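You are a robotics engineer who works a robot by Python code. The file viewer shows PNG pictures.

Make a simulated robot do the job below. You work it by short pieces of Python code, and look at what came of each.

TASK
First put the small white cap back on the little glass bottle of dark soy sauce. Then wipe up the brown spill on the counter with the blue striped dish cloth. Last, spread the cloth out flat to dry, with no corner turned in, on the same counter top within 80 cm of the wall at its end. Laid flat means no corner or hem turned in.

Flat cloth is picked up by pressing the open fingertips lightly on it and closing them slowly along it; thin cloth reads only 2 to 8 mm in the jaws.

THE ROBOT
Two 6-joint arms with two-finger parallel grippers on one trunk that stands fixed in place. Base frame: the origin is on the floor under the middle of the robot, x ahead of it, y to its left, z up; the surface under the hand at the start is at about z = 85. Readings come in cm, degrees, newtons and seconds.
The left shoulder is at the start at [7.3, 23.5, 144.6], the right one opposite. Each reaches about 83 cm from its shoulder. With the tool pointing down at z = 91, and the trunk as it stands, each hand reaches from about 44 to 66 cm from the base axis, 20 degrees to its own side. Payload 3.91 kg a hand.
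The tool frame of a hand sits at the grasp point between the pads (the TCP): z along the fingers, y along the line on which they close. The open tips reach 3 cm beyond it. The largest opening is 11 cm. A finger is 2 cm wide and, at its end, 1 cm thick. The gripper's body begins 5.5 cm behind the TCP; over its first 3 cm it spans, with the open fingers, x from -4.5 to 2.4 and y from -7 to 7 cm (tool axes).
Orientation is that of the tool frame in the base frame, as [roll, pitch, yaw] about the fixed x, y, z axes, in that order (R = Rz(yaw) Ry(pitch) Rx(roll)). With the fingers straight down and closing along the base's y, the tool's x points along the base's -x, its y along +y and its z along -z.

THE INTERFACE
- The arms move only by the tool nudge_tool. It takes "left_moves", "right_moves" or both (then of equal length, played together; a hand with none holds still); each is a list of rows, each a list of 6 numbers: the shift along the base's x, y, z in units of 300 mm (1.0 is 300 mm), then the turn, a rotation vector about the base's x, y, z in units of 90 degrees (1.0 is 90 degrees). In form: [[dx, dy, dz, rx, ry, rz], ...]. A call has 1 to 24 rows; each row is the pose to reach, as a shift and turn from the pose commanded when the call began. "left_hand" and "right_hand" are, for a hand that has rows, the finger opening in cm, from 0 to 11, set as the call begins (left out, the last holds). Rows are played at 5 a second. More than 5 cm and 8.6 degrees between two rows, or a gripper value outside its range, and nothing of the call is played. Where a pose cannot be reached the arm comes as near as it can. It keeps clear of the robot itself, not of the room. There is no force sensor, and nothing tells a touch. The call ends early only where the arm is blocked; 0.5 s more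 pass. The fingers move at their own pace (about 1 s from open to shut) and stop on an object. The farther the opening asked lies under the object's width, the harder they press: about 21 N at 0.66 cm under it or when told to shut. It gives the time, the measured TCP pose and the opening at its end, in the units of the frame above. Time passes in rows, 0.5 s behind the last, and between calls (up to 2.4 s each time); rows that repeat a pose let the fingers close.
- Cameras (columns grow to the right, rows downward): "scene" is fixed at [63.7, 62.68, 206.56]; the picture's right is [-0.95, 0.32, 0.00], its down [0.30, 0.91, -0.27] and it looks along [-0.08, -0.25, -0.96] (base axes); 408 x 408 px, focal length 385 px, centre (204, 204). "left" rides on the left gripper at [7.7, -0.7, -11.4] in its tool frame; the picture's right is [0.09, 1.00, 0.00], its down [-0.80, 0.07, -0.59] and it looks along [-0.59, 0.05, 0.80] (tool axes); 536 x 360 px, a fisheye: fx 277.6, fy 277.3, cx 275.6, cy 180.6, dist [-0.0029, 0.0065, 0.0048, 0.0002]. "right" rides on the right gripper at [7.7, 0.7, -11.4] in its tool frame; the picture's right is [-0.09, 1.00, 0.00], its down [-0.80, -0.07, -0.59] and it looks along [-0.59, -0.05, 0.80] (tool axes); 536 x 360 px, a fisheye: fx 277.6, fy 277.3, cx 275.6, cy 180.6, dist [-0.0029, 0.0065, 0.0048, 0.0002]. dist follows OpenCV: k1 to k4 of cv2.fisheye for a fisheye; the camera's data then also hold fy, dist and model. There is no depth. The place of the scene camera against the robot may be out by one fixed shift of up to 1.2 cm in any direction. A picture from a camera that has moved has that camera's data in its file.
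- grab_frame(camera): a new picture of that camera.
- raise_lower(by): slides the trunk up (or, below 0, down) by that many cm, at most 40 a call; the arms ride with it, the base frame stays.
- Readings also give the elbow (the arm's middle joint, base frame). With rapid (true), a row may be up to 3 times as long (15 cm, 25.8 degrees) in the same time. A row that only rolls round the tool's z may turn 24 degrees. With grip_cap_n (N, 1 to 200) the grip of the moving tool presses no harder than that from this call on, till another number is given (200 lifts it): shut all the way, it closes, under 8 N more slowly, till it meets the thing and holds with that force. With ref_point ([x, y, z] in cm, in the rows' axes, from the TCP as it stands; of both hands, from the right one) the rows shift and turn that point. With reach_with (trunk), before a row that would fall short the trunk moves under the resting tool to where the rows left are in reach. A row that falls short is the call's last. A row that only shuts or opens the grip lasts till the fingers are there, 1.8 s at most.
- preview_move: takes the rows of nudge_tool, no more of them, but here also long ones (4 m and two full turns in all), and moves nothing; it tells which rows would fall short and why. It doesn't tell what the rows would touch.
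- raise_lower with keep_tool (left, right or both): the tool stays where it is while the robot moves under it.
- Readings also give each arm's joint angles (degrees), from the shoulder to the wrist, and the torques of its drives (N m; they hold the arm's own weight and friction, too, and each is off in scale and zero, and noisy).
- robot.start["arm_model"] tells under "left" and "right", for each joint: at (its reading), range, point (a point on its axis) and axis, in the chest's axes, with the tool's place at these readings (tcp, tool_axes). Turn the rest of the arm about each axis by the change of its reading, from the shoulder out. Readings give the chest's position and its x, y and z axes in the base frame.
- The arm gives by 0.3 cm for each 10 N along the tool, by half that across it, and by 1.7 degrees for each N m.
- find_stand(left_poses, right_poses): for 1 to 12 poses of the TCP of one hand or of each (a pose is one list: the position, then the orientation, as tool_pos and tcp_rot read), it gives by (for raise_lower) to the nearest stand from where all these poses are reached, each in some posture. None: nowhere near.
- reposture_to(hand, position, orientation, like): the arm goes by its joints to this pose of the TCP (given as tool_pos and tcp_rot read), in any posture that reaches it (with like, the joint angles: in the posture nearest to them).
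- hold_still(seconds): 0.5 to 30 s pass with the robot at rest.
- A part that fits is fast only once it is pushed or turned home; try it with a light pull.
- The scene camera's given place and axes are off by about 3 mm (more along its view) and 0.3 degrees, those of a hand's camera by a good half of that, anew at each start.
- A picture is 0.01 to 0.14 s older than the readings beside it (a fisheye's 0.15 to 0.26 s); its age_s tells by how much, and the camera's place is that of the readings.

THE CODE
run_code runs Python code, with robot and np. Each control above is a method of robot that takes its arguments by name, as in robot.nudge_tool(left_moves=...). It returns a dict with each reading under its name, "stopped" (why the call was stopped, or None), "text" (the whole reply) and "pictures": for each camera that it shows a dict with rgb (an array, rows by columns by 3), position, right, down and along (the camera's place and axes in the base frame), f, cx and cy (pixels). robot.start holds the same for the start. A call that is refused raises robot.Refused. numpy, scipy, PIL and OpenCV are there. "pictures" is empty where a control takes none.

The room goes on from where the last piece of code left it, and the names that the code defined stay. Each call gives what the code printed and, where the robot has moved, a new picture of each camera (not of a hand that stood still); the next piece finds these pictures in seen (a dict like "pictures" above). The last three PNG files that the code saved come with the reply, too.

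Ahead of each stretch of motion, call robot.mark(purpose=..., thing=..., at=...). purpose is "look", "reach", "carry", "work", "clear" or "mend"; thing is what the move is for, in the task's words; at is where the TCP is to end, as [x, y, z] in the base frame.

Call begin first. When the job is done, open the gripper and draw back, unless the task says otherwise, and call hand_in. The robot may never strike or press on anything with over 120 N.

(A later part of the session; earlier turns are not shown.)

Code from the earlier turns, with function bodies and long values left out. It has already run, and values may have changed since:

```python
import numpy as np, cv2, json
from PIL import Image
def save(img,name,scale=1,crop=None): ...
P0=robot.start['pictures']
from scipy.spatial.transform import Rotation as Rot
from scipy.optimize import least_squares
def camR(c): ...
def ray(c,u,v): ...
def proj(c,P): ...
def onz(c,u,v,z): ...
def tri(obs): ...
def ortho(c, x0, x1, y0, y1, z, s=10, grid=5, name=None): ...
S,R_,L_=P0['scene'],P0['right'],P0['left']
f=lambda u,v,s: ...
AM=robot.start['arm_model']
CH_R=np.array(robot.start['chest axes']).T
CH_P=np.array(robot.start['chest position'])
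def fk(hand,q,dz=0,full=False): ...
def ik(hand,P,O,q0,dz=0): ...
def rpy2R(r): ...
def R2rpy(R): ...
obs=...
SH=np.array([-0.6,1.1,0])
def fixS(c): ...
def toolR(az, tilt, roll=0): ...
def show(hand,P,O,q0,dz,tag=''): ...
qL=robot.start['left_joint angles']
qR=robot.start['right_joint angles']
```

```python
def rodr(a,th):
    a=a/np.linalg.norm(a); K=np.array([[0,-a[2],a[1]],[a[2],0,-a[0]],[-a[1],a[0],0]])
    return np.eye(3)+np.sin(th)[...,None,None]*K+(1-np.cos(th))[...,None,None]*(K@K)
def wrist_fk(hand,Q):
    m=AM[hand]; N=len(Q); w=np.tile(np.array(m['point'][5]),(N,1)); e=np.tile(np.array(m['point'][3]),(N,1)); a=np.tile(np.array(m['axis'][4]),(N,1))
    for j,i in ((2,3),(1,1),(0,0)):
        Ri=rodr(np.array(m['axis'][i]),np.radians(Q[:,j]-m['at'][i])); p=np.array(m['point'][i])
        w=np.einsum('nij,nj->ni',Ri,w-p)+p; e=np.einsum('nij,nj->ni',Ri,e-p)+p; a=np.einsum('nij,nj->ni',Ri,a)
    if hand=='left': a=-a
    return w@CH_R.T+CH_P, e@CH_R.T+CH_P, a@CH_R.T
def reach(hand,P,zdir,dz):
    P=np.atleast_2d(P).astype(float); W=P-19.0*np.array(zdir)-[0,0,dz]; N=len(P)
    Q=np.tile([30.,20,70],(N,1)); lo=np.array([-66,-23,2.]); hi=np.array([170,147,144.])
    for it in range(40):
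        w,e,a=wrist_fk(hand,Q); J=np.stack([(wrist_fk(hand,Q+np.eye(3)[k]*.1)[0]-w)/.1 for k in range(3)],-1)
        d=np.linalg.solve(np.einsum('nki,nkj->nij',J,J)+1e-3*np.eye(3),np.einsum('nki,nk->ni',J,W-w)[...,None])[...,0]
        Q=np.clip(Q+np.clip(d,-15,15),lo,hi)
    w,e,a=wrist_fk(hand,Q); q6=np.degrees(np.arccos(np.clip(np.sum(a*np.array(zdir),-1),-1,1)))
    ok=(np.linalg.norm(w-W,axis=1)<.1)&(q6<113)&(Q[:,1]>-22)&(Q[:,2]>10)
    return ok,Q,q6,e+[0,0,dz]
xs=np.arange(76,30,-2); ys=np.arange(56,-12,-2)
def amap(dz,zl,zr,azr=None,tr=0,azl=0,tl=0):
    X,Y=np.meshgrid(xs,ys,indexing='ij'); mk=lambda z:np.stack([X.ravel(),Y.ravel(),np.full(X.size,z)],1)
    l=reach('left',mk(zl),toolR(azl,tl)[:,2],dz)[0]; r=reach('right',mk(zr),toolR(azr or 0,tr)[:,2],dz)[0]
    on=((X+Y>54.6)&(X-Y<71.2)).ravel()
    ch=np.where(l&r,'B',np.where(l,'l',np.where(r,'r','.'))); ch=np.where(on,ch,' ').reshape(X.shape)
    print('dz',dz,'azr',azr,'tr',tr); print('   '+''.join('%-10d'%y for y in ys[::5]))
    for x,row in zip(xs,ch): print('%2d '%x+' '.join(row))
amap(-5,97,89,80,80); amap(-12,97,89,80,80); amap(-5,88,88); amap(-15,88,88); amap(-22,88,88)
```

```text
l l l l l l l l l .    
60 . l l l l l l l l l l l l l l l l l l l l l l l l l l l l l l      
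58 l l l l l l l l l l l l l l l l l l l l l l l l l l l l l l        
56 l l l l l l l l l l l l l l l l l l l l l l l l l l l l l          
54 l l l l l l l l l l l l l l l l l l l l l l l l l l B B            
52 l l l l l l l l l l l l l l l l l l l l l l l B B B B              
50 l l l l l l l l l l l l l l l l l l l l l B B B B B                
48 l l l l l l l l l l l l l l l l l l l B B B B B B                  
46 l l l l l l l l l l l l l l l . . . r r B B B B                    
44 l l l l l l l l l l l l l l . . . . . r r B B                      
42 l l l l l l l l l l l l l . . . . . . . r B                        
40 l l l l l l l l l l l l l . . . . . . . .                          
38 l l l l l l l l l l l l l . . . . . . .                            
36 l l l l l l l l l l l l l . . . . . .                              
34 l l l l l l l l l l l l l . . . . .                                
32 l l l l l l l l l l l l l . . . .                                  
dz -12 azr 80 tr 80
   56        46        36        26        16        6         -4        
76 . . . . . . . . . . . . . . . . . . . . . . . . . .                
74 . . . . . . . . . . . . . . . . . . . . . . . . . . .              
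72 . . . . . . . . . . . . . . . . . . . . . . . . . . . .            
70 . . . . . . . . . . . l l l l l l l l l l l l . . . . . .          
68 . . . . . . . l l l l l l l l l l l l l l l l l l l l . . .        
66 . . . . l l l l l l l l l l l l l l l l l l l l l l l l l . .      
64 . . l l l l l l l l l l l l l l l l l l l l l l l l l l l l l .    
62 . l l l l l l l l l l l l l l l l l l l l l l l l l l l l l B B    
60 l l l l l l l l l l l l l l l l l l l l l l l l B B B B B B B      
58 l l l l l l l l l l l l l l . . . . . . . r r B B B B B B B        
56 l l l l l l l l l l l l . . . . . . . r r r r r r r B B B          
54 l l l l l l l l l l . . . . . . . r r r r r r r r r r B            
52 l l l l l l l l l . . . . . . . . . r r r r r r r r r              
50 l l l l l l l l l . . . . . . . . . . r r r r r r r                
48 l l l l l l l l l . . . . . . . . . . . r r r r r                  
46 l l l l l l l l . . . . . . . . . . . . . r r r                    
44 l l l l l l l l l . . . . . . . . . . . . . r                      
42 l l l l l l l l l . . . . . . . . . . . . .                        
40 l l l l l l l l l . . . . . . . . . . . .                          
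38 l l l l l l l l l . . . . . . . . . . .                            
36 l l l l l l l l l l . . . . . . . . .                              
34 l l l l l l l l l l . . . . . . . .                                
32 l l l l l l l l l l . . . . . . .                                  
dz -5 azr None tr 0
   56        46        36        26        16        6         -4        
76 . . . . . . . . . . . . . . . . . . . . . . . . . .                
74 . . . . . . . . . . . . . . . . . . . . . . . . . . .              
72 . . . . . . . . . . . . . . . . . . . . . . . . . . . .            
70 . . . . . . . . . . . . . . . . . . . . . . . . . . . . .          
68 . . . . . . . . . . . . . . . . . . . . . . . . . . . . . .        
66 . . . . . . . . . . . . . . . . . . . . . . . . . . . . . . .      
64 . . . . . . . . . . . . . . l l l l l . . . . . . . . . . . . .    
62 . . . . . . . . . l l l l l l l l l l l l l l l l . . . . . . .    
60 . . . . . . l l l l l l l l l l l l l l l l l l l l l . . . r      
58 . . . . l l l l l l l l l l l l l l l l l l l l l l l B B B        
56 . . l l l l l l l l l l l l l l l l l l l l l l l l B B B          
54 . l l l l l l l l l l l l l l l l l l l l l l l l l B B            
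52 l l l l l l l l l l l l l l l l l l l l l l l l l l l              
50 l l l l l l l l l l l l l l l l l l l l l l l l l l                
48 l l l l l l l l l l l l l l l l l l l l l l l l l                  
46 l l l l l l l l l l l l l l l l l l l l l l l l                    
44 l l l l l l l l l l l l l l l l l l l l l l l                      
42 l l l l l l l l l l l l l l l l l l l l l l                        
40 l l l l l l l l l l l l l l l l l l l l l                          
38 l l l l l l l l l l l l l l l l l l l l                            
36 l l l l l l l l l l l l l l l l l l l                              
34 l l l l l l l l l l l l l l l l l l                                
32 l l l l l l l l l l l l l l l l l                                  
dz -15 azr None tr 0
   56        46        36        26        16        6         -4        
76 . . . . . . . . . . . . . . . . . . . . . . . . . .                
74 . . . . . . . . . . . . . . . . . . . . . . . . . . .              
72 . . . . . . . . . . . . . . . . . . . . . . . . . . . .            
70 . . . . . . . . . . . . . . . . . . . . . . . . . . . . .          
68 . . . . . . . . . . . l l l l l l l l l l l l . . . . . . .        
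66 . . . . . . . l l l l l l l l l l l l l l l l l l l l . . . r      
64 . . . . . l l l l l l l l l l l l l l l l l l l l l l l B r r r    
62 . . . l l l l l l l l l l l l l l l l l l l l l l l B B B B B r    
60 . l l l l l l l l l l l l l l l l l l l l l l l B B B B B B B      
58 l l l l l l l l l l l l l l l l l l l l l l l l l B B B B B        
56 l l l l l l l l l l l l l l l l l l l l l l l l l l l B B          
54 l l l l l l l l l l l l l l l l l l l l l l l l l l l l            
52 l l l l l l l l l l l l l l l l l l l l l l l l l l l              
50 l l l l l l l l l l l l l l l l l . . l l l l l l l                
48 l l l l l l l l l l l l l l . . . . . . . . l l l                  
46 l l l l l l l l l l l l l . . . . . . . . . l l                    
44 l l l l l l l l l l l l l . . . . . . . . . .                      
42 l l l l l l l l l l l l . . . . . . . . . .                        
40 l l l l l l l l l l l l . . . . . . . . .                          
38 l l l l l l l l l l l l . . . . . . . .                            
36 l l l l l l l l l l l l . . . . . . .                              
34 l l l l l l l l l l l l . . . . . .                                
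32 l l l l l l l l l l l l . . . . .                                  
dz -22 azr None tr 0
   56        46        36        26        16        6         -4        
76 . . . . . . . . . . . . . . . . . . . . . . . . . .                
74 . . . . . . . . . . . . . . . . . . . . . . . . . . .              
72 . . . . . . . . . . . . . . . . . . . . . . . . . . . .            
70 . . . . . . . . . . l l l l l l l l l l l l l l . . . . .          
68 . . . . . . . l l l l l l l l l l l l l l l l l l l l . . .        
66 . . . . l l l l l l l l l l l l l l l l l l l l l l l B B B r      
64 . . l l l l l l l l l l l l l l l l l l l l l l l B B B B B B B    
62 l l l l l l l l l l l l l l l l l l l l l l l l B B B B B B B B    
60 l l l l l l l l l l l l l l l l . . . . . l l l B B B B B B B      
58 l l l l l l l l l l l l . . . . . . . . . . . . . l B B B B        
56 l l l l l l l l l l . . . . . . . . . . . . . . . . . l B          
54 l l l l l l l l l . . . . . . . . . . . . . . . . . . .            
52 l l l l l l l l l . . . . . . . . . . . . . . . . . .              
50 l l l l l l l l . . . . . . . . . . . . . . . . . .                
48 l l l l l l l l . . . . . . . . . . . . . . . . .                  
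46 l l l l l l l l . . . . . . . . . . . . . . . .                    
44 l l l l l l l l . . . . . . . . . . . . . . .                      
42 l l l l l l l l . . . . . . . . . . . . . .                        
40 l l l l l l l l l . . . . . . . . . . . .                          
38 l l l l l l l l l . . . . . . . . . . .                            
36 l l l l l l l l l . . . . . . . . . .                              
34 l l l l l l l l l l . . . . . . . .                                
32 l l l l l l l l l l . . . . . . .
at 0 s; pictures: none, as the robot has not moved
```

```python
xs=np.arange(56,39,-1); ys=np.arange(26,4,-1)
def amap2(dz,zl,zr,tr):
    X,Y=np.meshgrid(xs,ys,indexing='ij'); mk=lambda z:np.stack([X.ravel(),Y.ravel(),np.full(X.size,z)],1)
    l=reach('left',mk(zl),toolR(0,0)[:,2],dz)[0]
    best=np.full(X.size,' ',dtype='<U1')
    for az in (110,100,90,80,70,60,50):
        r=reach('right',mk(zr),toolR(az,tr)[:,2],dz)[0]; best[r]=str((az//10)%10)
    on=((X+Y>59.5)).ravel()
    ch=np.where(l,np.where(best==' ','l',best),'.'); ch=np.where(on,ch,' ').reshape(X.shape)
    print('dz',dz,'tr',tr); print('   '+''.join('%-10d'%y for y in ys[::5]))
    for x,row in zip(xs,ch): print('%2d '%x+' '.join(row))
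for dz in (0,-3,-6): amap2(dz,97,89,80)
amap2(-3,97,89,70)
```

```text
dz 0 tr 80
   26        21        16        11        6         
56 l l l l l l l l l l l l l l l l l l l l l l
55 l l l l l l l l l l l l l l l l l l l l l l
54 l l l l l l l l l l l l l l l l l l l 5 5  
53 l l l l l l l l l l l l l l l l l 5 5 5    
52 l l l l l l l l l l l l l l l l 5 5 5      
51 l l l l l l l l l l l l l l 5 5 5 5        
50 l l l l l l l l l l l l l 5 5 5 5          
49 l l l l l l l l l l l l 5 5 5 5            
48 l l l l l l l l l l l 5 5 5 5              
47 l l l l l l l l l l l 5 5 5                
46 l l l l l l l l l 6 6 6 5                  
45 l l l l l l l l 6 6 6 6                    
44 l l l l l l l l l 6 6                      
43 l l l l l l l l 7 7                        
42 l l l l l l l 7 7                          
41 l l l l l l l l                            
40 l l l l l l l                              
dz -3 tr 80
   26        21        16        11        6         
56 l l l l l l l l l l l l l l l 5 5 5 5 5 5 5
55 l l l l l l l l l l l l l 5 5 5 5 5 5 5 5 5
54 l l l l l l l l l l l l 5 5 5 5 5 5 5 5 5  
53 l l l l l l l l l l 5 5 5 5 5 5 5 5 5 5    
52 l l l l l l l l l 5 5 5 5 5 5 5 5 5 5      
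51 l l l l l l l l l 6 6 5 5 5 5 5 5 5        
50 l l l l l l l l 6 6 6 6 5 5 5 5 5          
49 l l l l l l l l 6 6 6 6 6 5 5 5            
48 l l l l l l l l 7 6 6 6 6 5 5              
47 l l l l l l l 7 7 7 6 6 6 6                
46 l l l l l l l 7 7 7 7 6 6                  
45 l l l l l l l 8 7 7 7 7                    
44 l l l l l l 8 8 8 7 7                      
43 l l l l l l 8 8 8 8                        
42 l l l l l l l 8 8                          
41 l l l l l l 9 9                            
40 l l l l l 9 9                              
dz -6 tr 80
   26        21        16        11        6         
56 l l l l l l l l l 5 5 5 5 5 5 5 5 5 5 5 5 5
55 l l l l l l l l l 6 5 5 5 5 5 5 5 5 5 5 5 5
54 l l l l l l l l 6 6 6 5 5 5 5 5 5 5 5 5 5  
53 l l l l l l l 6 6 6 6 6 5 5 5 5 5 5 5 5    
52 l l l l l l l l 6 6 6 6 6 5 5 5 5 5 5      
51 l l l l l l 7 7 7 6 6 6 6 6 5 5 5 5        
50 l l l l . . . 7 7 7 6 6 6 6 6 5 5          
49 . . . . . . . . . . . 6 6 6 6 6            
48 . . . . . . . . . . . . . 6 6              
47 . . . . . . . . . . . . . .                
46 . . . . . . . . . . . . .                  
45 . . . . . . . . . . . .                    
44 . . . . . . . . . . .                      
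43 . . . . . . . . . .                        
42 . . . . . . . . .                          
41 . . . . . . . .                            
40 . . . . . . .                              
dz -3 tr 70
   26        21        16        11        6         
56 l l l l l l l l l l 5 5 5 5 5 5 5 5 5 5 5 5
55 l l l l l l l l l l 5 5 5 5 5 5 5 5 5 5 5 5
54 l l l l l l l l l 6 6 5 5 5 5 5 5 5 5 5 5  
53 l l l l l l l 6 6 6 6 6 5 5 5 5 5 5 5 5    
52 l l l l l l l l l 6 6 6 6 5 5 5 5 5 5      
51 l l l l l l l 7 7 7 6 6 6 6 5 5 5 5        
50 l l l l l l 7 7 7 7 7 6 6 6 6 5 5          
49 l l l l l l l l 7 7 7 7 6 6 6 6            
48 l l l l l l 8 8 8 7 7 7 7 6 6              
47 l l l l l 8 8 8 8 8 7 7 7 7                
46 l l l l l l l 8 8 8 8 7 7                  
45 l l l l l l 9 9 8 8 8 8                    
44 l l l l l 9 9 9 9 8 8                      
43 l l l l l l 9 9 9 9                        
42 l l l l l l l 0 9                          
41 l l l l l 0 0 0                            
40 l l l l l l l
at 0 s; pictures: none, as the robot has not moved
```

```python
from scipy.spatial.transform import Slerp
from scipy.interpolate import PchipInterpolator
ST=dict(robot.start); CMD={}
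def meas(h): return np.array(ST[h+'_tool_pos'],float),rpy2R(ST[h+'_tcp_rot'])
def sync(h=None):
    for k in ([h] if h else ['left','right']): CMD[k]=meas(k)
sync()
def DZ(): return ST['chest position'][2]-CH_P[2]
def upd(r,quiet=False):
    for k,v in r.items():
        if k!='pictures': ST[k]=v
    if not quiet:
        print('t',ST['clock'],'stopped',r.get('stopped'),'dz %.1f'%DZ())
        for h in ('left','right'): print(' ',h,ST[h+'_tool_pos'],ST[h+'_tcp_rot'],'open',ST[h+'_opening'],'q',ST[h+'_joint angles'],'tau',ST[h+'_joint torques'])
    return r
def path(h,wps,v=4.2,w=7.5,n=None,ease=0.35,start=None):
    """smooth path through waypoints [(P,R)], returns list of poses"""
    p0,R0=start or CMD[h]; Ps=[np.array(p0,float)]; Rs=[R0]
    for p,R in wps: Ps.append(np.array(p,float)); Rs.append(Rs[-1] if R is None else R)
    c=[0]
    for i in range(1,len(Ps)):
        c.append(c[-1]+max(np.linalg.norm(Ps[i]-Ps[i-1])/v,np.degrees(Rot.from_matrix(Rs[i]@Rs[i-1].T).magnitude())/w,1e-3))
    c=np.array(c); sp=PchipInterpolator(c,np.array(Ps)) if len(Ps)>2 else (lambda s:Ps[0]+np.outer(s/c[-1],Ps[1]-Ps[0]))
    sl=Slerp(c,Rot.from_matrix(np.array(Rs)))
    s=np.linspace(0,c[-1],600); P=sp(s); R=sl(s)
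    d=np.maximum(np.linalg.norm(np.diff(P,axis=0),axis=1)/v,np.degrees((R[1:]*R[:-1].inv()).magnitude())/w)+1e-9
    L=np.r_[0,np.cumsum(d)]; T=L[-1]
    if n is None: n=max(int(np.ceil(T+ (2 if ease else 0))),1)
    t=np.arange(n)+.5; k=min(2.0,n/2); vel=np.minimum(1,np.minimum(t,n-t)/k) if ease else np.ones(n)
    u=np.cumsum(vel)/vel.sum()*T; ss=np.clip(np.interp(u,L,s),0,c[-1])
    return list(zip(sp(ss),sl(ss).as_matrix()))
def rows(h,poses):
    p0,R0=CMD[h]; return [list(map(float,np.r_[(p-p0)/30,Rot.from_matrix(R@R0.T).as_rotvec()/(np.pi/2)])) for p,R in poses]
def check(h,poses,dz=None,every=3):
    q=ST[h+'_joint angles']; dz=DZ() if dz is None else dz
    for i,(p,R) in enumerate(poses):
        q,e=ik(h,p,R,q,dz)
        if i%every==0 or i==len(poses)-1 or e>.1:
            pts=fk(h,q,dz,True)[2]; print(i,p.round(1),'q',q.round(0),'err %.2f'%e,'elbow',pts[3].round(0))
def preview(L=None,R=None):
    kw={}
    if L: kw['left_moves']=rows('left',L)
    if R: kw['right_moves']=rows('right',R)
    print(robot.preview_move(**kw)['text'])
PIC={}
def play(L=None,R=None,lh=None,rh=None,quiet=False,**kw):
    n=max(len(L or []),len(R or []))
    if L: L=L+[L[-1]]*(n-len(L))
    if R: R=R+[R[-1]]*(n-len(R))
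    k=int(np.ceil(n/24)); m=int(np.ceil(n/k))
    for i in range(0,n,m):
        a=dict(kw)
        if L: a['left_moves']=rows('left',L[i:i+m])
        if R: a['right_moves']=rows('right',R[i:i+m])
        if lh is not None: a['left_hand']=lh
        if rh is not None: a['right_hand']=rh
        r=robot.nudge_tool(**a); upd(r,quiet or i+m<n); PIC.update(r.get('pictures') or {})
        if r.get('stopped'):
            print('STOPPED',r['text']); sync(); return r
        if L: CMD['left']=L[i:i+m][-1]
        if R: CMD['right']=R[i:i+m][-1]
    return r
def grab(cam):
    c=robot.grab_frame(camera=cam)['pictures'][cam]; return fixS(c) if cam=='scene' else c
B0=np.array([53.8,72.3])
az=46; ua=np.array([np.cos(np.radians(az)),np.sin(np.radians(az))])
pre=np.r_[B0-8.5*ua,104.5]
robot.mark(purpose='reach',thing='little glass bottle of soy sauce',at=list(pre))
r=upd(robot.raise_lower(by=-11)); sync()
L=path('left',[(pre,toolR(az,28))]); check('left',L); preview(L)
```

```text
t 1.9 stopped None dz -11.0
  left [33.67, 49.7, 108.14] [-179.9, -0.2, 179.9] open 11.02 q [-24.7, 103.0, 0.0, 116.9, 91.2, -62.3, 23.1] tau [4.72, 11.74, 0.14, -1.41, -0.14, -0.16, 0.02]
  right [59.83, 4.8, 101.48] [-179.9, -0.1, 179.9] open 11.01 q [54.1, -20.2, 0.0, 54.4, -7.1, -106.5, 25.6] tau [17.89, -2.96, 0.7, 5.57, -0.06, 0.15, 0.01]
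0 [ 34.1  50.2 108. ] q [-18.  94.   0. 115.  87. -72.  23.] err 0.00 elbow [  8.  58. 136.]
3 [ 39.   55.9 106.8] q [-10.  84.   0. 105.  74. -75.  31.] err 0.00 elbow [  8.  58. 130.]
6 [ 44.3  62.1 105.4] q [  0.  73.   0.  92.  58. -75.  38.] err 0.00 elbow [ 10.  57. 123.]
9 [ 47.9  66.2 104.5] q [  7.  66.   0.  83.  47. -73.  43.] err 0.00 elbow [ 13.  55. 120.]
every row is in reach
at 2 s; pictures: scene, right, left
```

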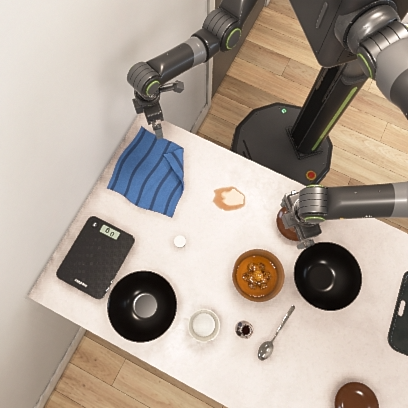

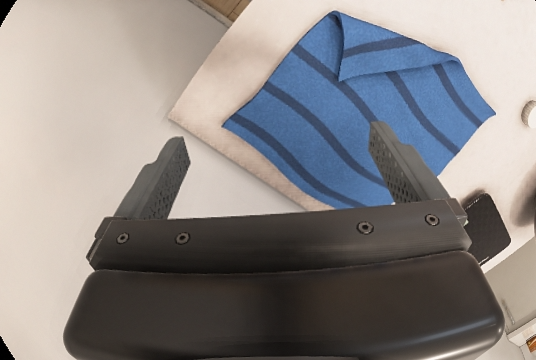

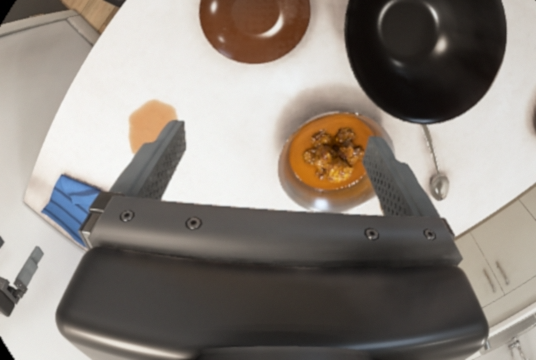

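```python
P1=dict(seen)
play(L=L,lh=8.5)
c=grab('left'); LB1=c
save(c['rgb'],'l.png',2.5)
```

```text
t 4.4 stopped None dz -11.0
  left [47.63, 66.33, 104.38] [179.7, 28.2, -134.2] open 8.49 q [5.5, 67.9, 0.0, 84.7, 48.0, -72.7, 44.7] tau [7.32, 15.94, 0.26, 1.97, -0.45, 0.34, 0.11]
  right [59.79, 4.85, 101.44] [-179.9, -0.1, -180.0] open 11.01 q [54.0, -20.3, 0.0, 54.7, -7.2, -106.6, 25.5] tau [18.37, -2.73, 0.7, 5.67, 0.01, 0.14, -0.04]
at 4 s; pictures: scene, left, l.png
```

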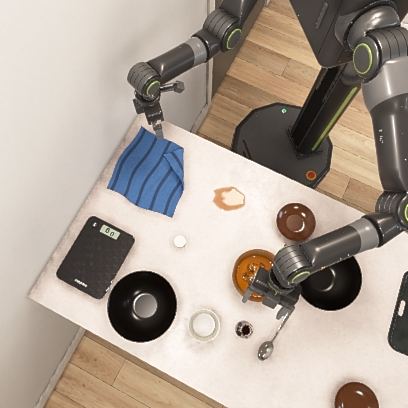

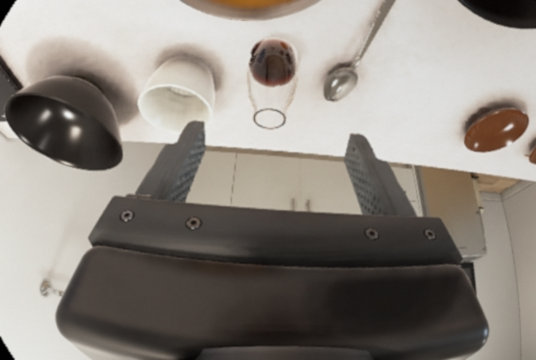

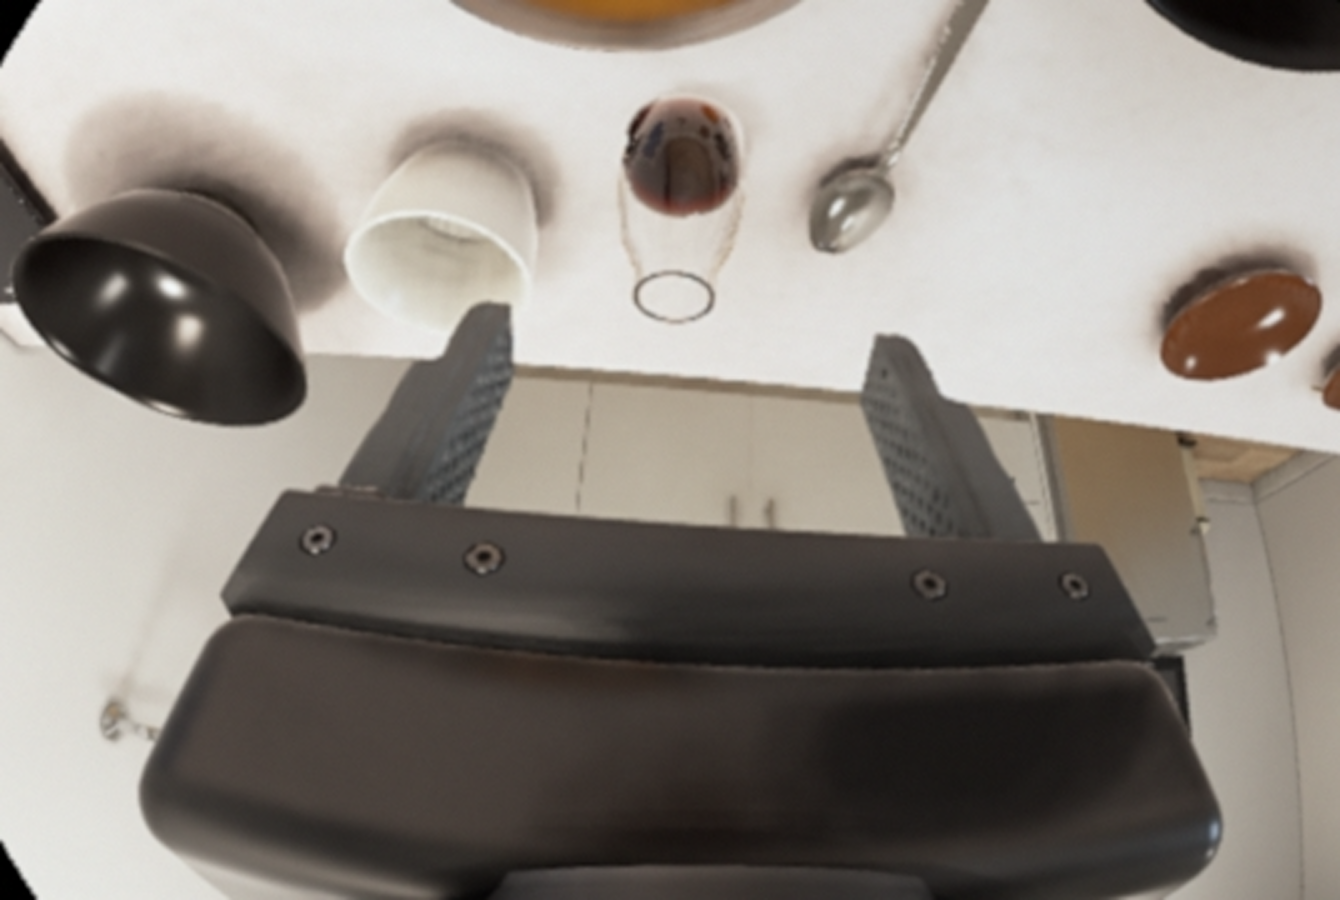

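```python
def avg(cam,n=6):
    cs=[grab(cam) for _ in range(n)]; c=dict(cs[-1]); c['rgb']=np.mean([x['rgb'] for x in cs],0).round().astype(np.uint8); return c
LB1=avg('left'); S1=avg('scene')
def stretch(im,lo,hi): return np.clip((im.astype(float)-lo)/(hi-lo)*255,0,255).astype(np.uint8)
save(stretch(LB1['rgb'],110,245),'l.png',10,(230,25,320,140))
m=tri([(LB1,*f(674,297,2.5)),(S1,*f(180*12+792,295*12+425,12))]); print('mouth',m)
for z in (94,95,96,97): print(z,onz(LB1,*f(674,297,2.5),z).round(2),onz(S1,*f(180*12+792,295*12+425,12),z).round(2))
print('mouth dia',np.linalg.norm(onz(LB1,*f(634,294,2.5),m[0][2])-onz(LB1,*f(715,299,2.5),m[0][2])))
print('base near edge',onz(LB1,*f(688,90,2.5),85))
print('soup far rim',onz(LB1,*f(640,50,2.5),91),onz(LB1,*f(640,50,2.5),92),onz(LB1,*f(640,50,2.5),93))
def circ(c,r,n=60): t=np.linspace(0,2*np.pi,n); return np.stack([c[0]+r*np.cos(t),c[1]+r*np.sin(t),np.full(n,c[2])],1)
def fitcirc(obs,x0):
    def res(x): return np.array([np.linalg.norm(onz(c,u,v,x[2])[:2]-x[:2])-x[3] for c,pts in obs for u,v in pts])
    r=least_squares(res,x0); return r.x.round(2),np.abs(r.fun).max().round(2)
S0=fixS(S)
print('soup',fitcirc([(S0,[f(*p,3) for p in [(697,826),(775,747),(854,826),(775,906)]]),(L_,[f(*p,2.5) for p in [(695,325),(805,426),(929,315),(815,214)]]),(LB1,[f(640,50,2.5)])],[45,59,91,7.5]))
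print('cup',fitcirc([(S0,[f(*p,3) for p in [(565,975),(613,926),(661,975),(613,1024)]]),(LB1,[f(*p,2.5) for p in [(346,258),(420,210),(532,290)]])],[64,67,93,4.5]))
```

```text
mouth (array([53.79, 72.32, 94.51]), [0.02, 0.02])
94 [54.21 72.81 94.  ] [53.76 72.34 94.  ]
95 [53.35 71.88 95.  ] [53.84 72.27 95.  ]
96 [52.48 70.96 96.  ] [53.93 72.19 96.  ]
97 [51.61 70.03 97.  ] [54.01 72.11 97.  ]
mouth dia 3.074307386256871
base near edge [51.77376748 70.19564328 85.        ]
soup far rim [49.08211855 64.94478372 91.        ] [48.6033582 64.551776  92.       ] [48.12459785 64.15876828 93.        ]
soup (array([44.57, 59.  , 90.41,  7.77]), np.float64(0.11))
cup (array([64.31, 67.39, 91.06,  4.54]), np.float64(0.08))
at 4 s; pictures: l.png
```

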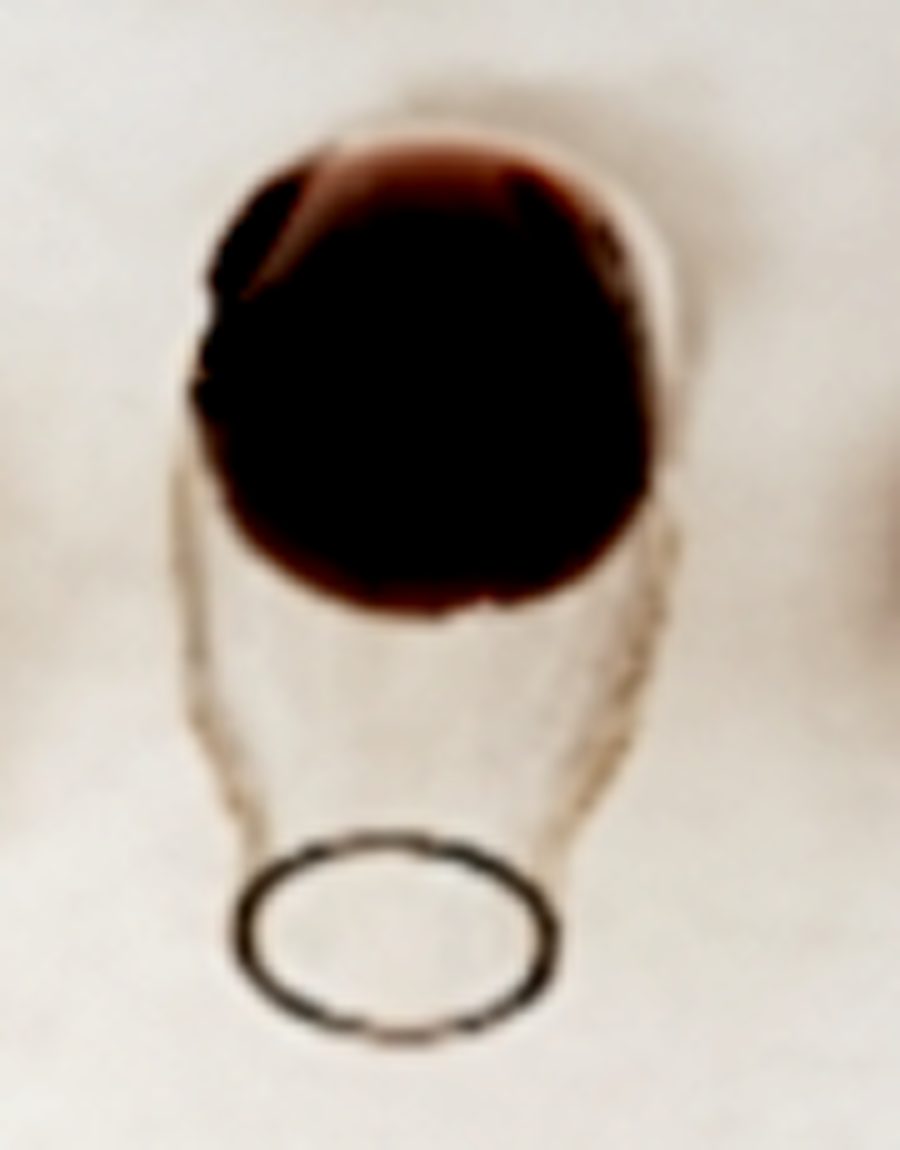

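```python
def prof(c,pts,B):
    for u,v in pts:
        o,d=ray(c,u,v); t=((B-o[:2])@d[:2])/(d[:2]@d[:2]); p=o+t*d; print('z %.2f r %.2f'%(p[2],np.linalg.norm(p[:2]-B)),end=' | ')
    print()
g=lambda u,v:f(2300+u,250+v,10)
prof(LB1,[g(*p) for p in [(205,280),(185,390),(168,500),(175,600),(188,710),(222,790),(248,850),(232,930)]],B0)
prof(LB1,[g(*p) for p in [(675,290),(680,420),(684,550),(668,640),(636,750),(590,815),(556,870),(562,945)]],B0)
for t,z in ((28,90.5),(30,90.5),(32,90.5),(28,91.5)):
    R=toolR(46,t); P=np.r_[B0,z]; show('left',P,R,ST['left_joint angles'],-11,'t%d'%t)
    print('  cam',(P+R@[7.7,-.7,-11.4]).round(1),'body low',(P+R@[2.4,0,-5.5]).round(1),'body front',(P+R@[-4.5,0,-5.5]).round(1),'mouth in tool',(R.T@(np.r_[B0,94.5]-P)).round(1))
```

```text
z 85.07 r 2.69 | z 87.10 r 2.72 | z 88.94 r 2.71 | z 90.41 r 2.48 | z 91.90 r 2.20 | z 92.88 r 1.76 | z 93.60 r 1.45 | z 94.61 r 1.52 | 
z 84.69 r 2.77 | z 87.08 r 2.80 | z 89.22 r 2.81 | z 90.56 r 2.63 | z 92.08 r 2.30 | z 92.92 r 1.85 | z 93.61 r 1.53 | z 94.55 r 1.61 | 
t28 left dz -11 q [ 33.  48.   0.  26.  37. -48.  12.] err 0.00 elbow [ 26.  48. 116.] wrist [ 48.  66. 107.]
  cam [45.9 63.1 97. ] body low [50.5 68.9 94.2] body front [54.8 73.3 97.5] mouth in tool [-1.9  0.  -3.5]
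t30 left dz -11 q [ 30.  48.   0.  30.  36. -47.  14.] err 0.00 elbow [ 25.  48. 115.] wrist [ 47.  65. 107.]
  cam [45.7 62.9 96.5] body low [50.4 68.8 94.1] body front [54.6 73.1 97.5] mouth in tool [-2.   0.  -3.5]
t32 left dz -11 q [ 28.  48.   0.  33.  35. -46.  17.] err 0.00 elbow [ 24.  48. 115.] wrist [ 47.  65. 107.]
  cam [45.6 62.8 96.1] body low [50.4 68.7 93.9] body front [54.4 72.9 97.5] mouth in tool [-2.1  0.  -3.4]
t28 left dz -11 q [ 31.  49.   0.  30.  37. -50.  14.] err 0.00 elbow [ 26.  49. 116.] wrist [ 48.  66. 108.]
  cam [45.9 63.1 98. ] body low [50.5 68.9 95.2] body front [54.8 73.3 98.5] mouth in tool [-1.4  0.  -2.6]
at 4 s; pictures: none, as the robot has not moved
```

```python
Rg=toolR(46,30); Pg=np.r_[B0,90.0]
robot.mark(purpose='reach',thing='little glass bottle of soy sauce',at=list(Pg))
L=path('left',[(Pg-6*Rg[:,2],Rg),(Pg,Rg)],v=3.0); check('left',L)
play(L=L,lh=8.0)
c=grab('left'); save(c['rgb'],'l.png',2.5)
print(proj(c,np.r_[B0,85]),proj(c,np.r_[B0,90]),proj(c,np.r_[B0,94.5]))
```

```text
0 [ 48.1  66.4 103.9] q [  8.  65.   0.  81.  46. -73.  42.] err 0.00 elbow [ 13.  55. 119.]
3 [50.9 69.3 97.3] q [ 15.  56.   0.  63.  39. -64.  32.] err 0.00 elbow [ 17.  52. 115.]
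6 [53.6 72.  90.6] q [ 29.  48.   0.  33.  36. -48.  16.] err 0.00 elbow [ 24.  49. 115.]
7 [53.8 72.3 90. ] q [ 31.  48.   0.  28.  37. -46.  13.] err 0.00 elbow [ 26.  48. 115.]
t 6.6 stopped None dz -11.0
  left [53.6, 72.61, 89.96] [-179.8, 30.2, -133.8] open 8.02 q [27.8, 48.6, 0.0, 33.4, 36.7, -47.4, 16.3] tau [12.05, 14.48, 0.18, 3.58, -0.24, 0.39, 0.12]
  right [59.83, 4.96, 101.39] [-179.9, -0.1, -180.0] open 11.01 q [53.9, -20.4, 0.0, 54.9, -7.3, -106.7, 25.5] tau [18.3, -2.35, 0.52, 5.85, 0.02, 0.18, -0.01]
[273.23134644  92.2554086 ] [267.93161719 168.78320954] [262.13311377 260.86814228]
at 7 s; pictures: scene, left, l.png
```

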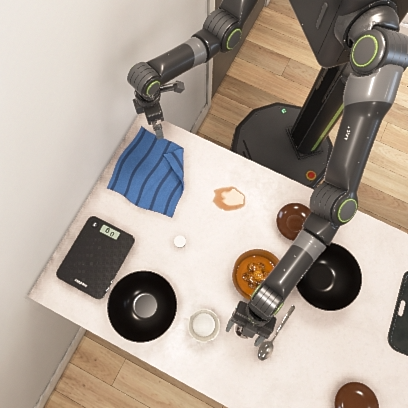

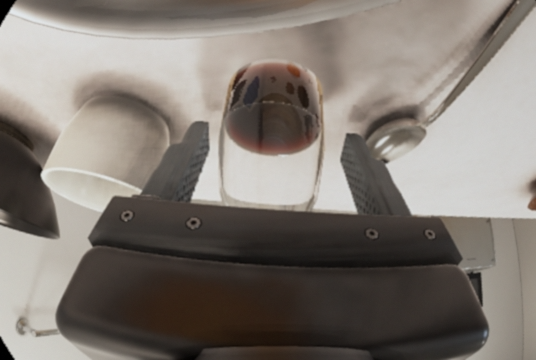

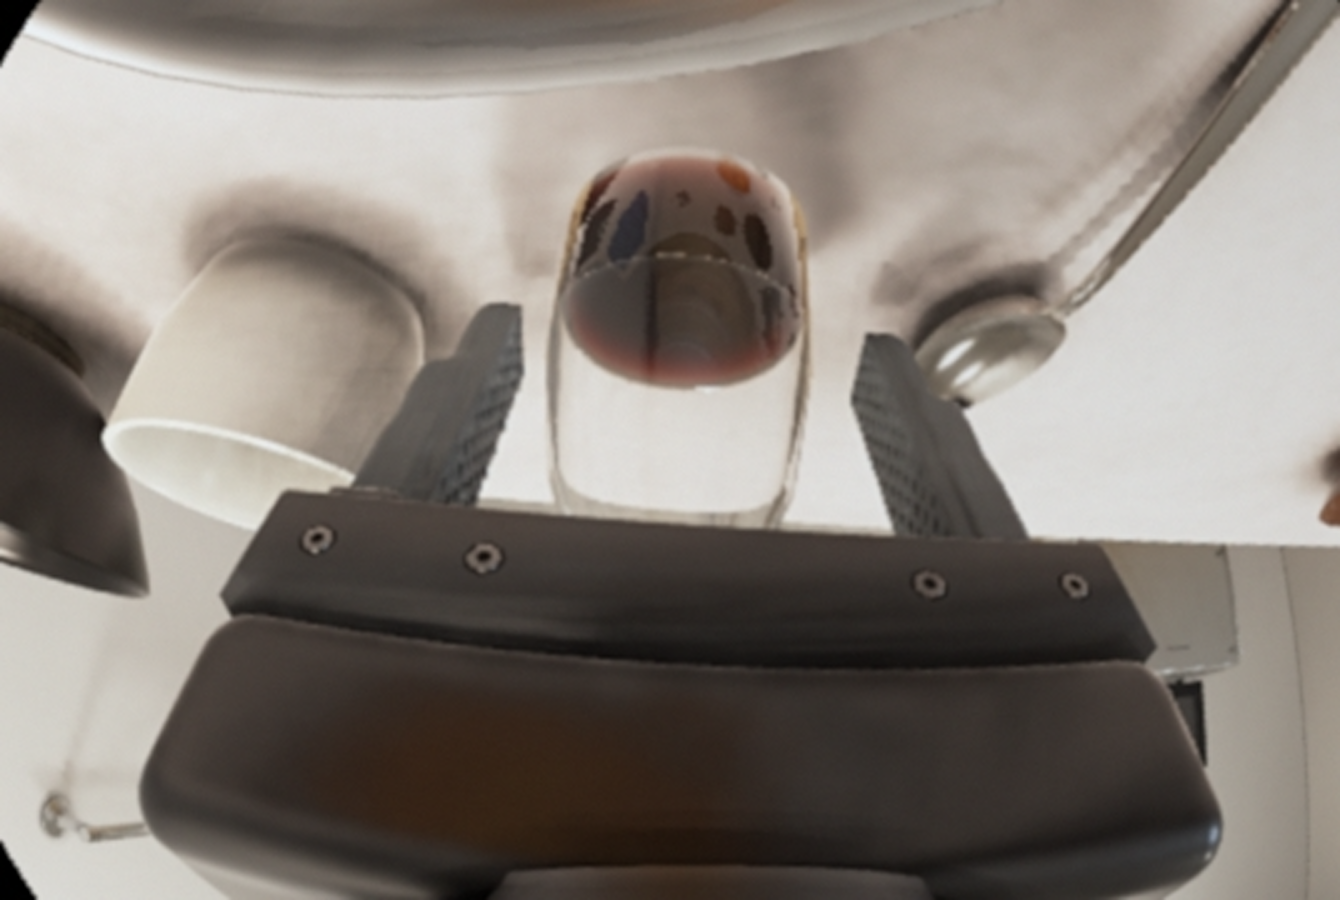

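```python
p,R=CMD['left']; CMD['left']=(p+[-0.15,0.2,0],R)
play(L=[(Pg+[0.02,-0.05,0],Rg)],lh=0)
c=grab('left'); save(c['rgb'],'l.png',2)
def handpts(P,R,op=11,hand='left'):
    pts=[]
    for s in (-1,1):
        for x in (-1,1):
            for z,th in ((3,1),(0,1.6),(-3,1.8),(-5.5,1.8)):
                pts+= [[x,s*op/2,z],[x,s*(op/2+th),z]]
    for x in (-4.5,-1,2.4):
        for y in np.linspace(-7,7,6):
            for z in (-5.5,-8.5): pts.append([x,y,z])
    cy=-.7 if hand=='left' else .7
    for a in (-1.8,1.8):
        for b in (-1.8,1.8):
            for d in (0,3.5): pts.append(np.array([7.7,cy,-11.4])+a*np.array([0,1,0])+b*np.array([.8,0,.59])-d*np.array([-.59,0,.8]))
    for t in np.linspace(0,2*np.pi,8,endpoint=False):
        for z in (-11,-15,-19,-23): pts.append([4.5*np.cos(t),4.5*np.sin(t),z])
    return np.array(pts,float)@R.T+P
def clear(h,poses,op=11,other=None,op2=11):
    wall=[];cnt=[];oth=[]
    for i,(p,R) in enumerate(poses):
        X=handpts(p,R,op,h); wall.append(((71.0-(X[:,0]-X[:,1]))/1.414).min())
        e=(54.8-(X[:,0]+X[:,1]))/1.414; cnt.append(np.where(e<0,X[:,2]-85,np.hypot(e,np.maximum(X[:,2]-85,0))).min())
        if other:
            Y=handpts(*other[min(i,len(other)-1)],op2,'left' if h=='right' else 'right'); oth.append(np.linalg.norm(X[:,None]-Y[None],axis=2).min())
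    print(h,'wall %.1f'%min(wall),'counter %.1f'%min(cnt),'other %.1f @%d'%(min(oth),np.argmin(oth)) if oth else '')
def jwps(h,P,R,q0=None,k=8,dz=None):
    dz=DZ() if dz is None else dz
    qa,_=ik(h,*CMD[h],ST[h+'_joint angles'],dz); qb,e=ik(h,P,R,q0 if q0 is not None else qa,dz); print('q',qa.round(0),'->',qb.round(0),'err %.2f'%e)
    return [fk(h,qa+(qb-qa)*s,dz) for s in np.linspace(0,1,k+1)[1:-1]]+[(P,R)]
W=np.array([48.3,15.3]); azr=75; ur=np.array([np.cos(np.radians(azr)),np.sin(np.radians(azr))]); Rh=toolR(azr,78,180)
Pst=np.r_[W-14*ur,93.0]
Rw=toolR(-15,30)
Lc=path('left',[(np.r_[B0+[-.3,-1],95.5],Rg),(np.r_[53,63,99],toolR(36,30)),(np.r_[50,30,98],toolR(0,30)),(np.r_[W+[0,.8],93.5],Rw),(np.r_[W,90.6],Rw)],v=3.8)
check('left',Lc)
Rc=path('right',jwps('right',Pst,Rh,[10,0,0,80,70,-60,70]),n=len(Lc)); check('right',Rc)
clear('left',Lc,5.5,Rc); clear('right',Rc); print(len(Lc)); 
for dz in (-2.5,-3.5,-4.5):
    show('right',np.r_[W,88.2],Rh,[10,0,0,80,70,-60,70],dz,'hold'); show('left',np.r_[W,96.6],toolR(0,0),qL,dz,'screw'); show('left',np.r_[W,99.5],toolR(0,0),qL,dz,'above')
```

```text
t 8.6 stopped None dz -11.1
  left [53.53, 72.0, 89.94] [-180.0, 30.0, -133.8] open 5.37 q [26.4, 48.6, 0.0, 36.6, 35.7, -48.8, 18.4] tau [13.12, 15.69, 0.17, 3.64, -0.1, 0.61, 0.05]
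  right [59.86, 4.96, 101.41] [-179.9, -0.1, 179.9] open 11.01 q [53.9, -20.3, 0.0, 54.9, -7.3, -106.7, 25.5] tau [17.64, -2.42, 0.4, 6.21, -0.1, 0.07, -0.06]
0 [53.8 72.2 90.9] q [ 29.  49.   0.  32.  36. -48.  16.] err 0.00 elbow [ 25.  49. 115.]
3 [53.2 66.8 98.3] q [ 17.  55.   0.  66.  39. -65.  27.] err 0.00 elbow [ 18.  52. 115.]
6 [52.5 55.9 99. ] q [ 10.  51.   0.  88.  36. -73.  30.] err 0.00 elbow [ 15.  50. 112.]
9 [51.5 44.9 98.7] q [  8.  41.   0. 103.  30. -81.  26.] err 0.00 elbow [ 15.  46. 108.]
12 [50.4 34.  98.2] q [  8.  25.   0. 113.  20. -90.  15.] err 0.00 elbow [ 15.  38. 102.]
15 [49.1 23.1 96.9] q [  7.   4.   0. 117.   6. -94.  -2.] err 0.00 elbow [14. 26. 99.]
18 [48.3 15.5 91.5] q [  3. -11.   0. 109.  -3. -83. -17.] err 0.00 elbow [11. 17. 99.]
19 [48.3 15.3 90.6] q [  2. -11.   0. 108.  -3. -81. -17.] err 0.00 elbow [11. 17. 99.]
q [  55.  -20.    0.   52.   -6. -105.   26.] -> [  2. -11.   0.  88.  67. -75.  93.] err 0.00
0 [ 59.6   4.9 101. ] q [  55.  -20.    0.   52.   -5. -105.   27.] err 0.00 elbow [ 34.  -8. 115.]
3 [57.5  5.8 97. ] q [  46.  -18.    0.   58.    7. -100.   38.] err 0.00 elbow [ 32. -10. 111.]
6 [54.9  6.5 94. ] q [ 37. -17.   0.  64.  19. -95.  49.] err 0.00 elbow [ 29. -12. 107.]
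9 [52.4  6.4 92.4] q [ 28. -15.   0.  70.  31. -90.  60.] err 0.00 elbow [ 25. -13. 104.]
12 [49.8  5.7 91.9] q [ 19. -14.   0.  76.  43. -85.  71.] err 0.00 elbow [ 21. -15. 102.]
15 [47.3  4.1 92.1] q [ 10. -12.   0.  82.  55. -80.  82.] err 0.00 elbow [ 16. -16. 100.]
18 [44.9  2.  92.9] q [  2. -11.   0.  88.  66. -75.  92.] err 0.00 elbow [ 11. -17.  99.]
19 [44.7  1.8 93. ] q [  2. -11.   0.  88.  67. -75.  93.] err 0.00 elbow [ 11. -17.  99.]
left wall 22.4 counter 2.5 other 4.0 @19
right wall 2.1 counter 2.2 
20
hold right dz -2.5 q [ 35. -16.   0.   7. 101. -52.  38.] err 0.16 elbow [ 28. -12. 115.] wrist [43. -3. 92.]
screw left dz -2.5 q [  17.   -8.    0.   89.   -8. -106.    4.] err 0.00 elbow [ 20.  18. 109.] wrist [ 48.  15. 116.]
above left dz -2.5 q [  19.   -9.    0.   94.   -8. -111.    4.] err 0.00 elbow [ 21.  18. 110.] wrist [ 48.  15. 119.]
hold right dz -3.5 q [ 28. -17.   0.  22.  90. -51.  49.] err 0.00 elbow [ 24. -12. 112.] wrist [43. -3. 92.]
screw left dz -3.5 q [  18.   -9.    0.   91.   -8. -108.    4.] err 0.00 elbow [ 20.  18. 109.] wrist [ 48.  15. 116.]
above left dz -3.5 q [  19.   -9.    0.   95.   -8. -113.    4.] err 0.00 elbow [ 21.  18. 109.] wrist [ 48.  15. 119.]
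hold right dz -4.5 q [ 24. -17.   0.  30.  84. -52.  56.] err 0.00 elbow [ 23. -12. 110.] wrist [43. -3. 92.]
screw left dz -4.5 q [  18.   -9.    0.   92.   -8. -110.    4.] err 0.00 elbow [ 20.  18. 108.] wrist [ 48.  15. 116.]
above left dz -4.5 q [  19.   -9.    0.   96.   -9. -114.    4.] err 0.38 elbow [ 21.  17. 108.] wrist [ 48.  15. 118.]
at 9 s; pictures: scene, left, l.png
```

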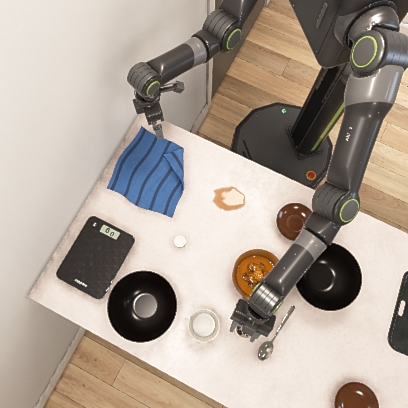

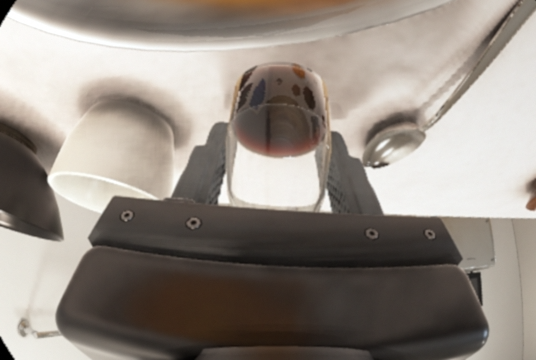

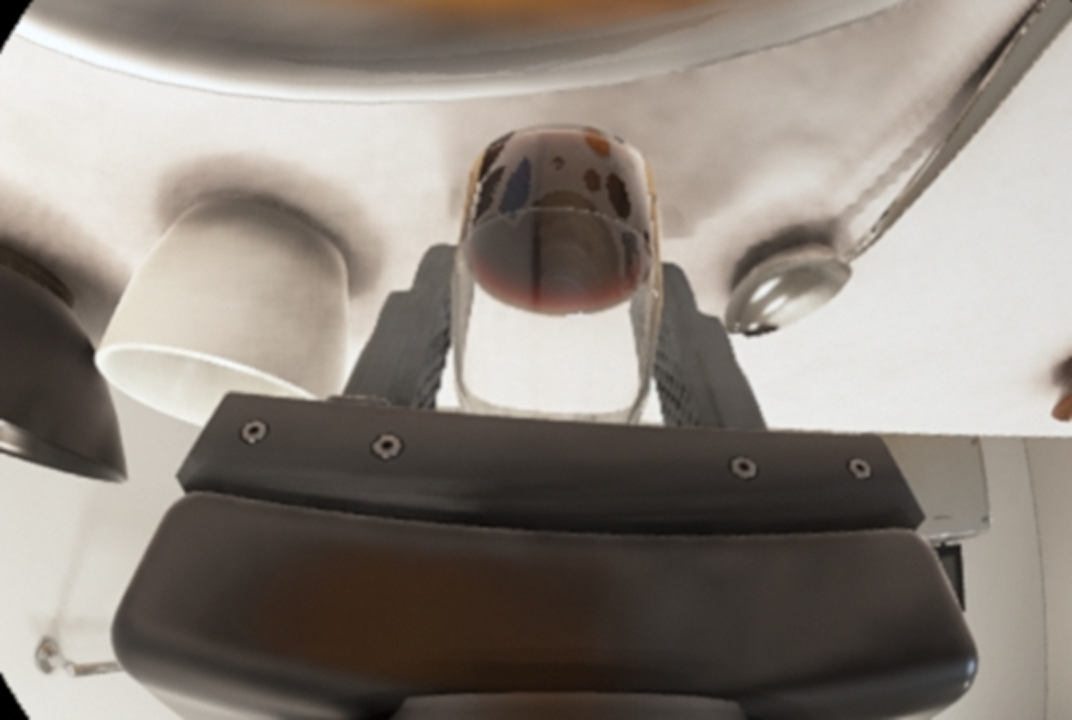

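```python
W=np.array([48.6,15.0]); Pst=np.r_[W-14*ur,93.0]
Lc=path('left',[(np.r_[B0+[-.3,-1],95.5],Rg),(np.r_[53,63,99],toolR(36,30)),(np.r_[50,30,98],toolR(0,30)),(np.r_[W+[0,.8],93.5],Rw),(np.r_[W,90.8],Rw)],v=3.8)
Lc+= [(np.r_[W,90.35],Rw),(np.r_[W,90.0],Rw)]
wp=jwps('right',Pst,Rh,[10,0,0,80,70,-60,70]); s=np.arange(1,len(wp)+1)/len(wp)
wp=[(p+np.array([-3.5,0,2.0])*np.sin(np.pi*x**0.6),R) for (p,R),x in zip(wp,s)]
Rc=path('right',wp,n=17)
clear('left',Lc,5.5,Rc); clear('right',Rc); clear('right',Rc[3:]); check('right',Rc,every=4); preview(Lc,Rc+[Rc[-1]]*(len(Lc)-len(Rc)))
```

```text
q [  55.  -20.    0.   52.   -6. -105.   26.] -> [  2. -10.   0.  88.  67. -74.  93.] err 0.00
left wall 22.0 counter 1.9 other 3.9 @21
right wall 3.4 counter 4.7 
right wall 3.4 counter 4.7 
0 [ 59.1   4.9 101.2] q [  53.  -20.    0.   55.   -6. -106.   27.] err 0.00 elbow [ 34.  -8. 114.]
4 [52.6  6.2 97.1] q [  35.  -21.    0.   74.    9. -104.   45.] err 0.00 elbow [ 27.  -9. 107.]
8 [49.2  6.2 93.9] q [ 21. -18.   0.  81.  30. -94.  64.] err 0.00 elbow [ 21. -12. 103.]
12 [46.8  4.2 92.8] q [ 10. -13.   0.  85.  52. -82.  81.] err 0.00 elbow [ 16. -15. 100.]
16 [45.   1.5 93. ] q [  2. -10.   0.  88.  67. -74.  93.] err 0.00 elbow [ 11. -17.  99.]
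left hand would fall short: row 19, 20, 21, 22 (row 19: the arm would meet the robot's body; short by 1.8 cm and 1.0 degrees; the last pose is in reach with the trunk moved by 5.0 cm; with reach_with the robot looks for a place from which the rows are in reach)
right hand would fall short: row 1, 2, 3, 4, 5, 6, 7, 8, 9, 10, 11, 12, 13, 14, 15, 16, 17, 18, 19, 20, 21, 22 (row 1: the arm would meet the robot's body; short by 0.4 cm and 1.0 degrees; another posture of the arm reaches the last pose; with reach_with the robot looks for a place from which the rows are in reach)
at 9 s; pictures: scene
```

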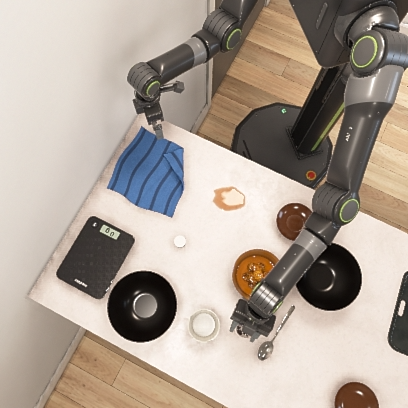

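```python
import time
def pose6(P,R): return [float(x) for x in np.r_[P,R2rpy(R)]]
t0=time.time(); r=robot.find_stand(right_poses=[pose6(np.r_[W,88.2],Rh)]); print(r,time.time()-t0)
r=robot.find_stand(left_poses=[pose6(np.r_[W,96.6],toolR(0,0))]); print(r['text'])
t0=time.time(); r=robot.preview_move(left_moves=rows('left',Lc)); print({k:v for k,v in r.items()},time.time()-t0)
```

```text
{'stopped': None, 'text': 'by: -60.0', 'by': -60.0, 'pictures': {}} 0.2291393280029297
by: 10.0
{'stopped': None, 'text': "left hand would fall short: row 19, 20, 21, 22 (row 19: the arm would meet the robot's body; short by 1.8 cm and 1.0 degrees; the last pose is in reach with the trunk moved by 5.0 cm; with reach_with the robot looks for a place from which the rows are in reach)", 'left hand would fall short': "row 19, 20, 21, 22 (row 19: the arm would meet the robot's body; short by 1.8 cm and 1.0 degrees; the last pose is in reach with the trunk moved by 5.0 cm; with reach_with the robot looks for a place from which the rows are in reach)", 'pictures': {}} 0.432478666305542
at 9 s; pictures: scene
```

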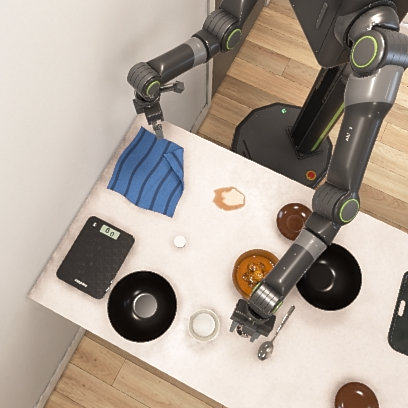

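```python
import re
def pv(h,poses):
    t=robot.preview_move(**{h+'_moves':rows(h,poses)})['text']
    m=re.search(r'fall short: row (\d+)',t); return (int(m.group(1)) if m else None),t
BND={}
for h in ('right','left'):
  for q1 in (-10,0,10,20,30,40,50,60):
    qa=np.array(ST[h+'_joint angles']); qb=np.array([q1,12,0,60,0,-70,0.])
    pre_=[fk(h,qa*(1-s)+qb*s+np.array([0,25,0,0,0,0,0])*np.sin(np.pi*s),DZ()) for s in (.2,.4,.6,.8)]
    q2s=np.linspace(4,-22.6,20)
    ps=pre_+[fk(h,[q1,q2,0,60,0,-70,0],DZ()) for q2 in q2s]
    k,t=pv(h,ps); print(h,q1,None if k is None else (k,q2s[k-5].round(1) if k>4 else 'pre'),t[t.find('('):][:90])
```

```text
right -10 (17, np.float64(-12.8)) (row 17: the arm would meet the robot's body; short by 0.5 cm and 0.0 degrees; no clear po
right 0 (18, np.float64(-14.2)) (row 18: the arm would meet the robot's body; short by 1.9 cm and 2.0 degrees; no clear po
right 10 (17, np.float64(-12.8)) (row 17: the arm would meet the robot's body; short by 0.9 cm and 1.0 degrees; no clear po
right 20 (17, np.float64(-12.8)) (row 17: the arm would meet the robot's body; short by 1.9 cm and 2.0 degrees; no clear po
right 30 (19, np.float64(-15.6)) (row 19: the arm would meet the robot's body; short by 1.6 cm and 1.0 degrees; no clear po
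right 40 (21, np.float64(-18.4)) (row 21: the arm would meet the robot's body; short by 1.5 cm and 1.0 degrees; the last po
right 50 (22, np.float64(-19.8)) (row 22: the arm would meet the robot's body; short by 0.5 cm and 0.0 degrees; the last po
right 60 (23, np.float64(-21.2)) (row 23: the arm would meet the robot's body; short by 0.4 cm and 0.0 degrees; the last po
left -10 (16, np.float64(-11.4)) (row 16: the arm would meet the robot's body; short by 0.4 cm and 0.0 degrees; no clear po
left 0 (17, np.float64(-12.8)) (row 17: the arm would meet the robot's body; short by 1.8 cm and 1.0 degrees; no clear po
left 10 (16, np.float64(-11.4)) (row 16: the arm would meet the robot's body; short by 0.6 cm and 1.0 degrees; no clear po
left 20 (16, np.float64(-11.4)) (row 16: the arm would meet the robot's body; short by 1.8 cm and 1.0 degrees; no clear po
left 30 (11, np.float64(-4.4)) (row 11: the arm would meet the other arm; short by 0.8 cm and 1.0 degrees; no clear postu
left 40 (9, np.float64(-1.6)) (row 9: the arm would meet the other arm; short by 1.9 cm and 2.0 degrees; the last pose i
left 50 (10, np.float64(-3.0)) (row 10: the arm would meet the other arm; short by 1.3 cm and 1.0 degrees; the last pose 
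left 60 (11, np.float64(-4.4)) (row 11: the arm would meet the other arm; short by 1.9 cm and 2.0 degrees; the last pose
at 9 s; pictures: scene
```

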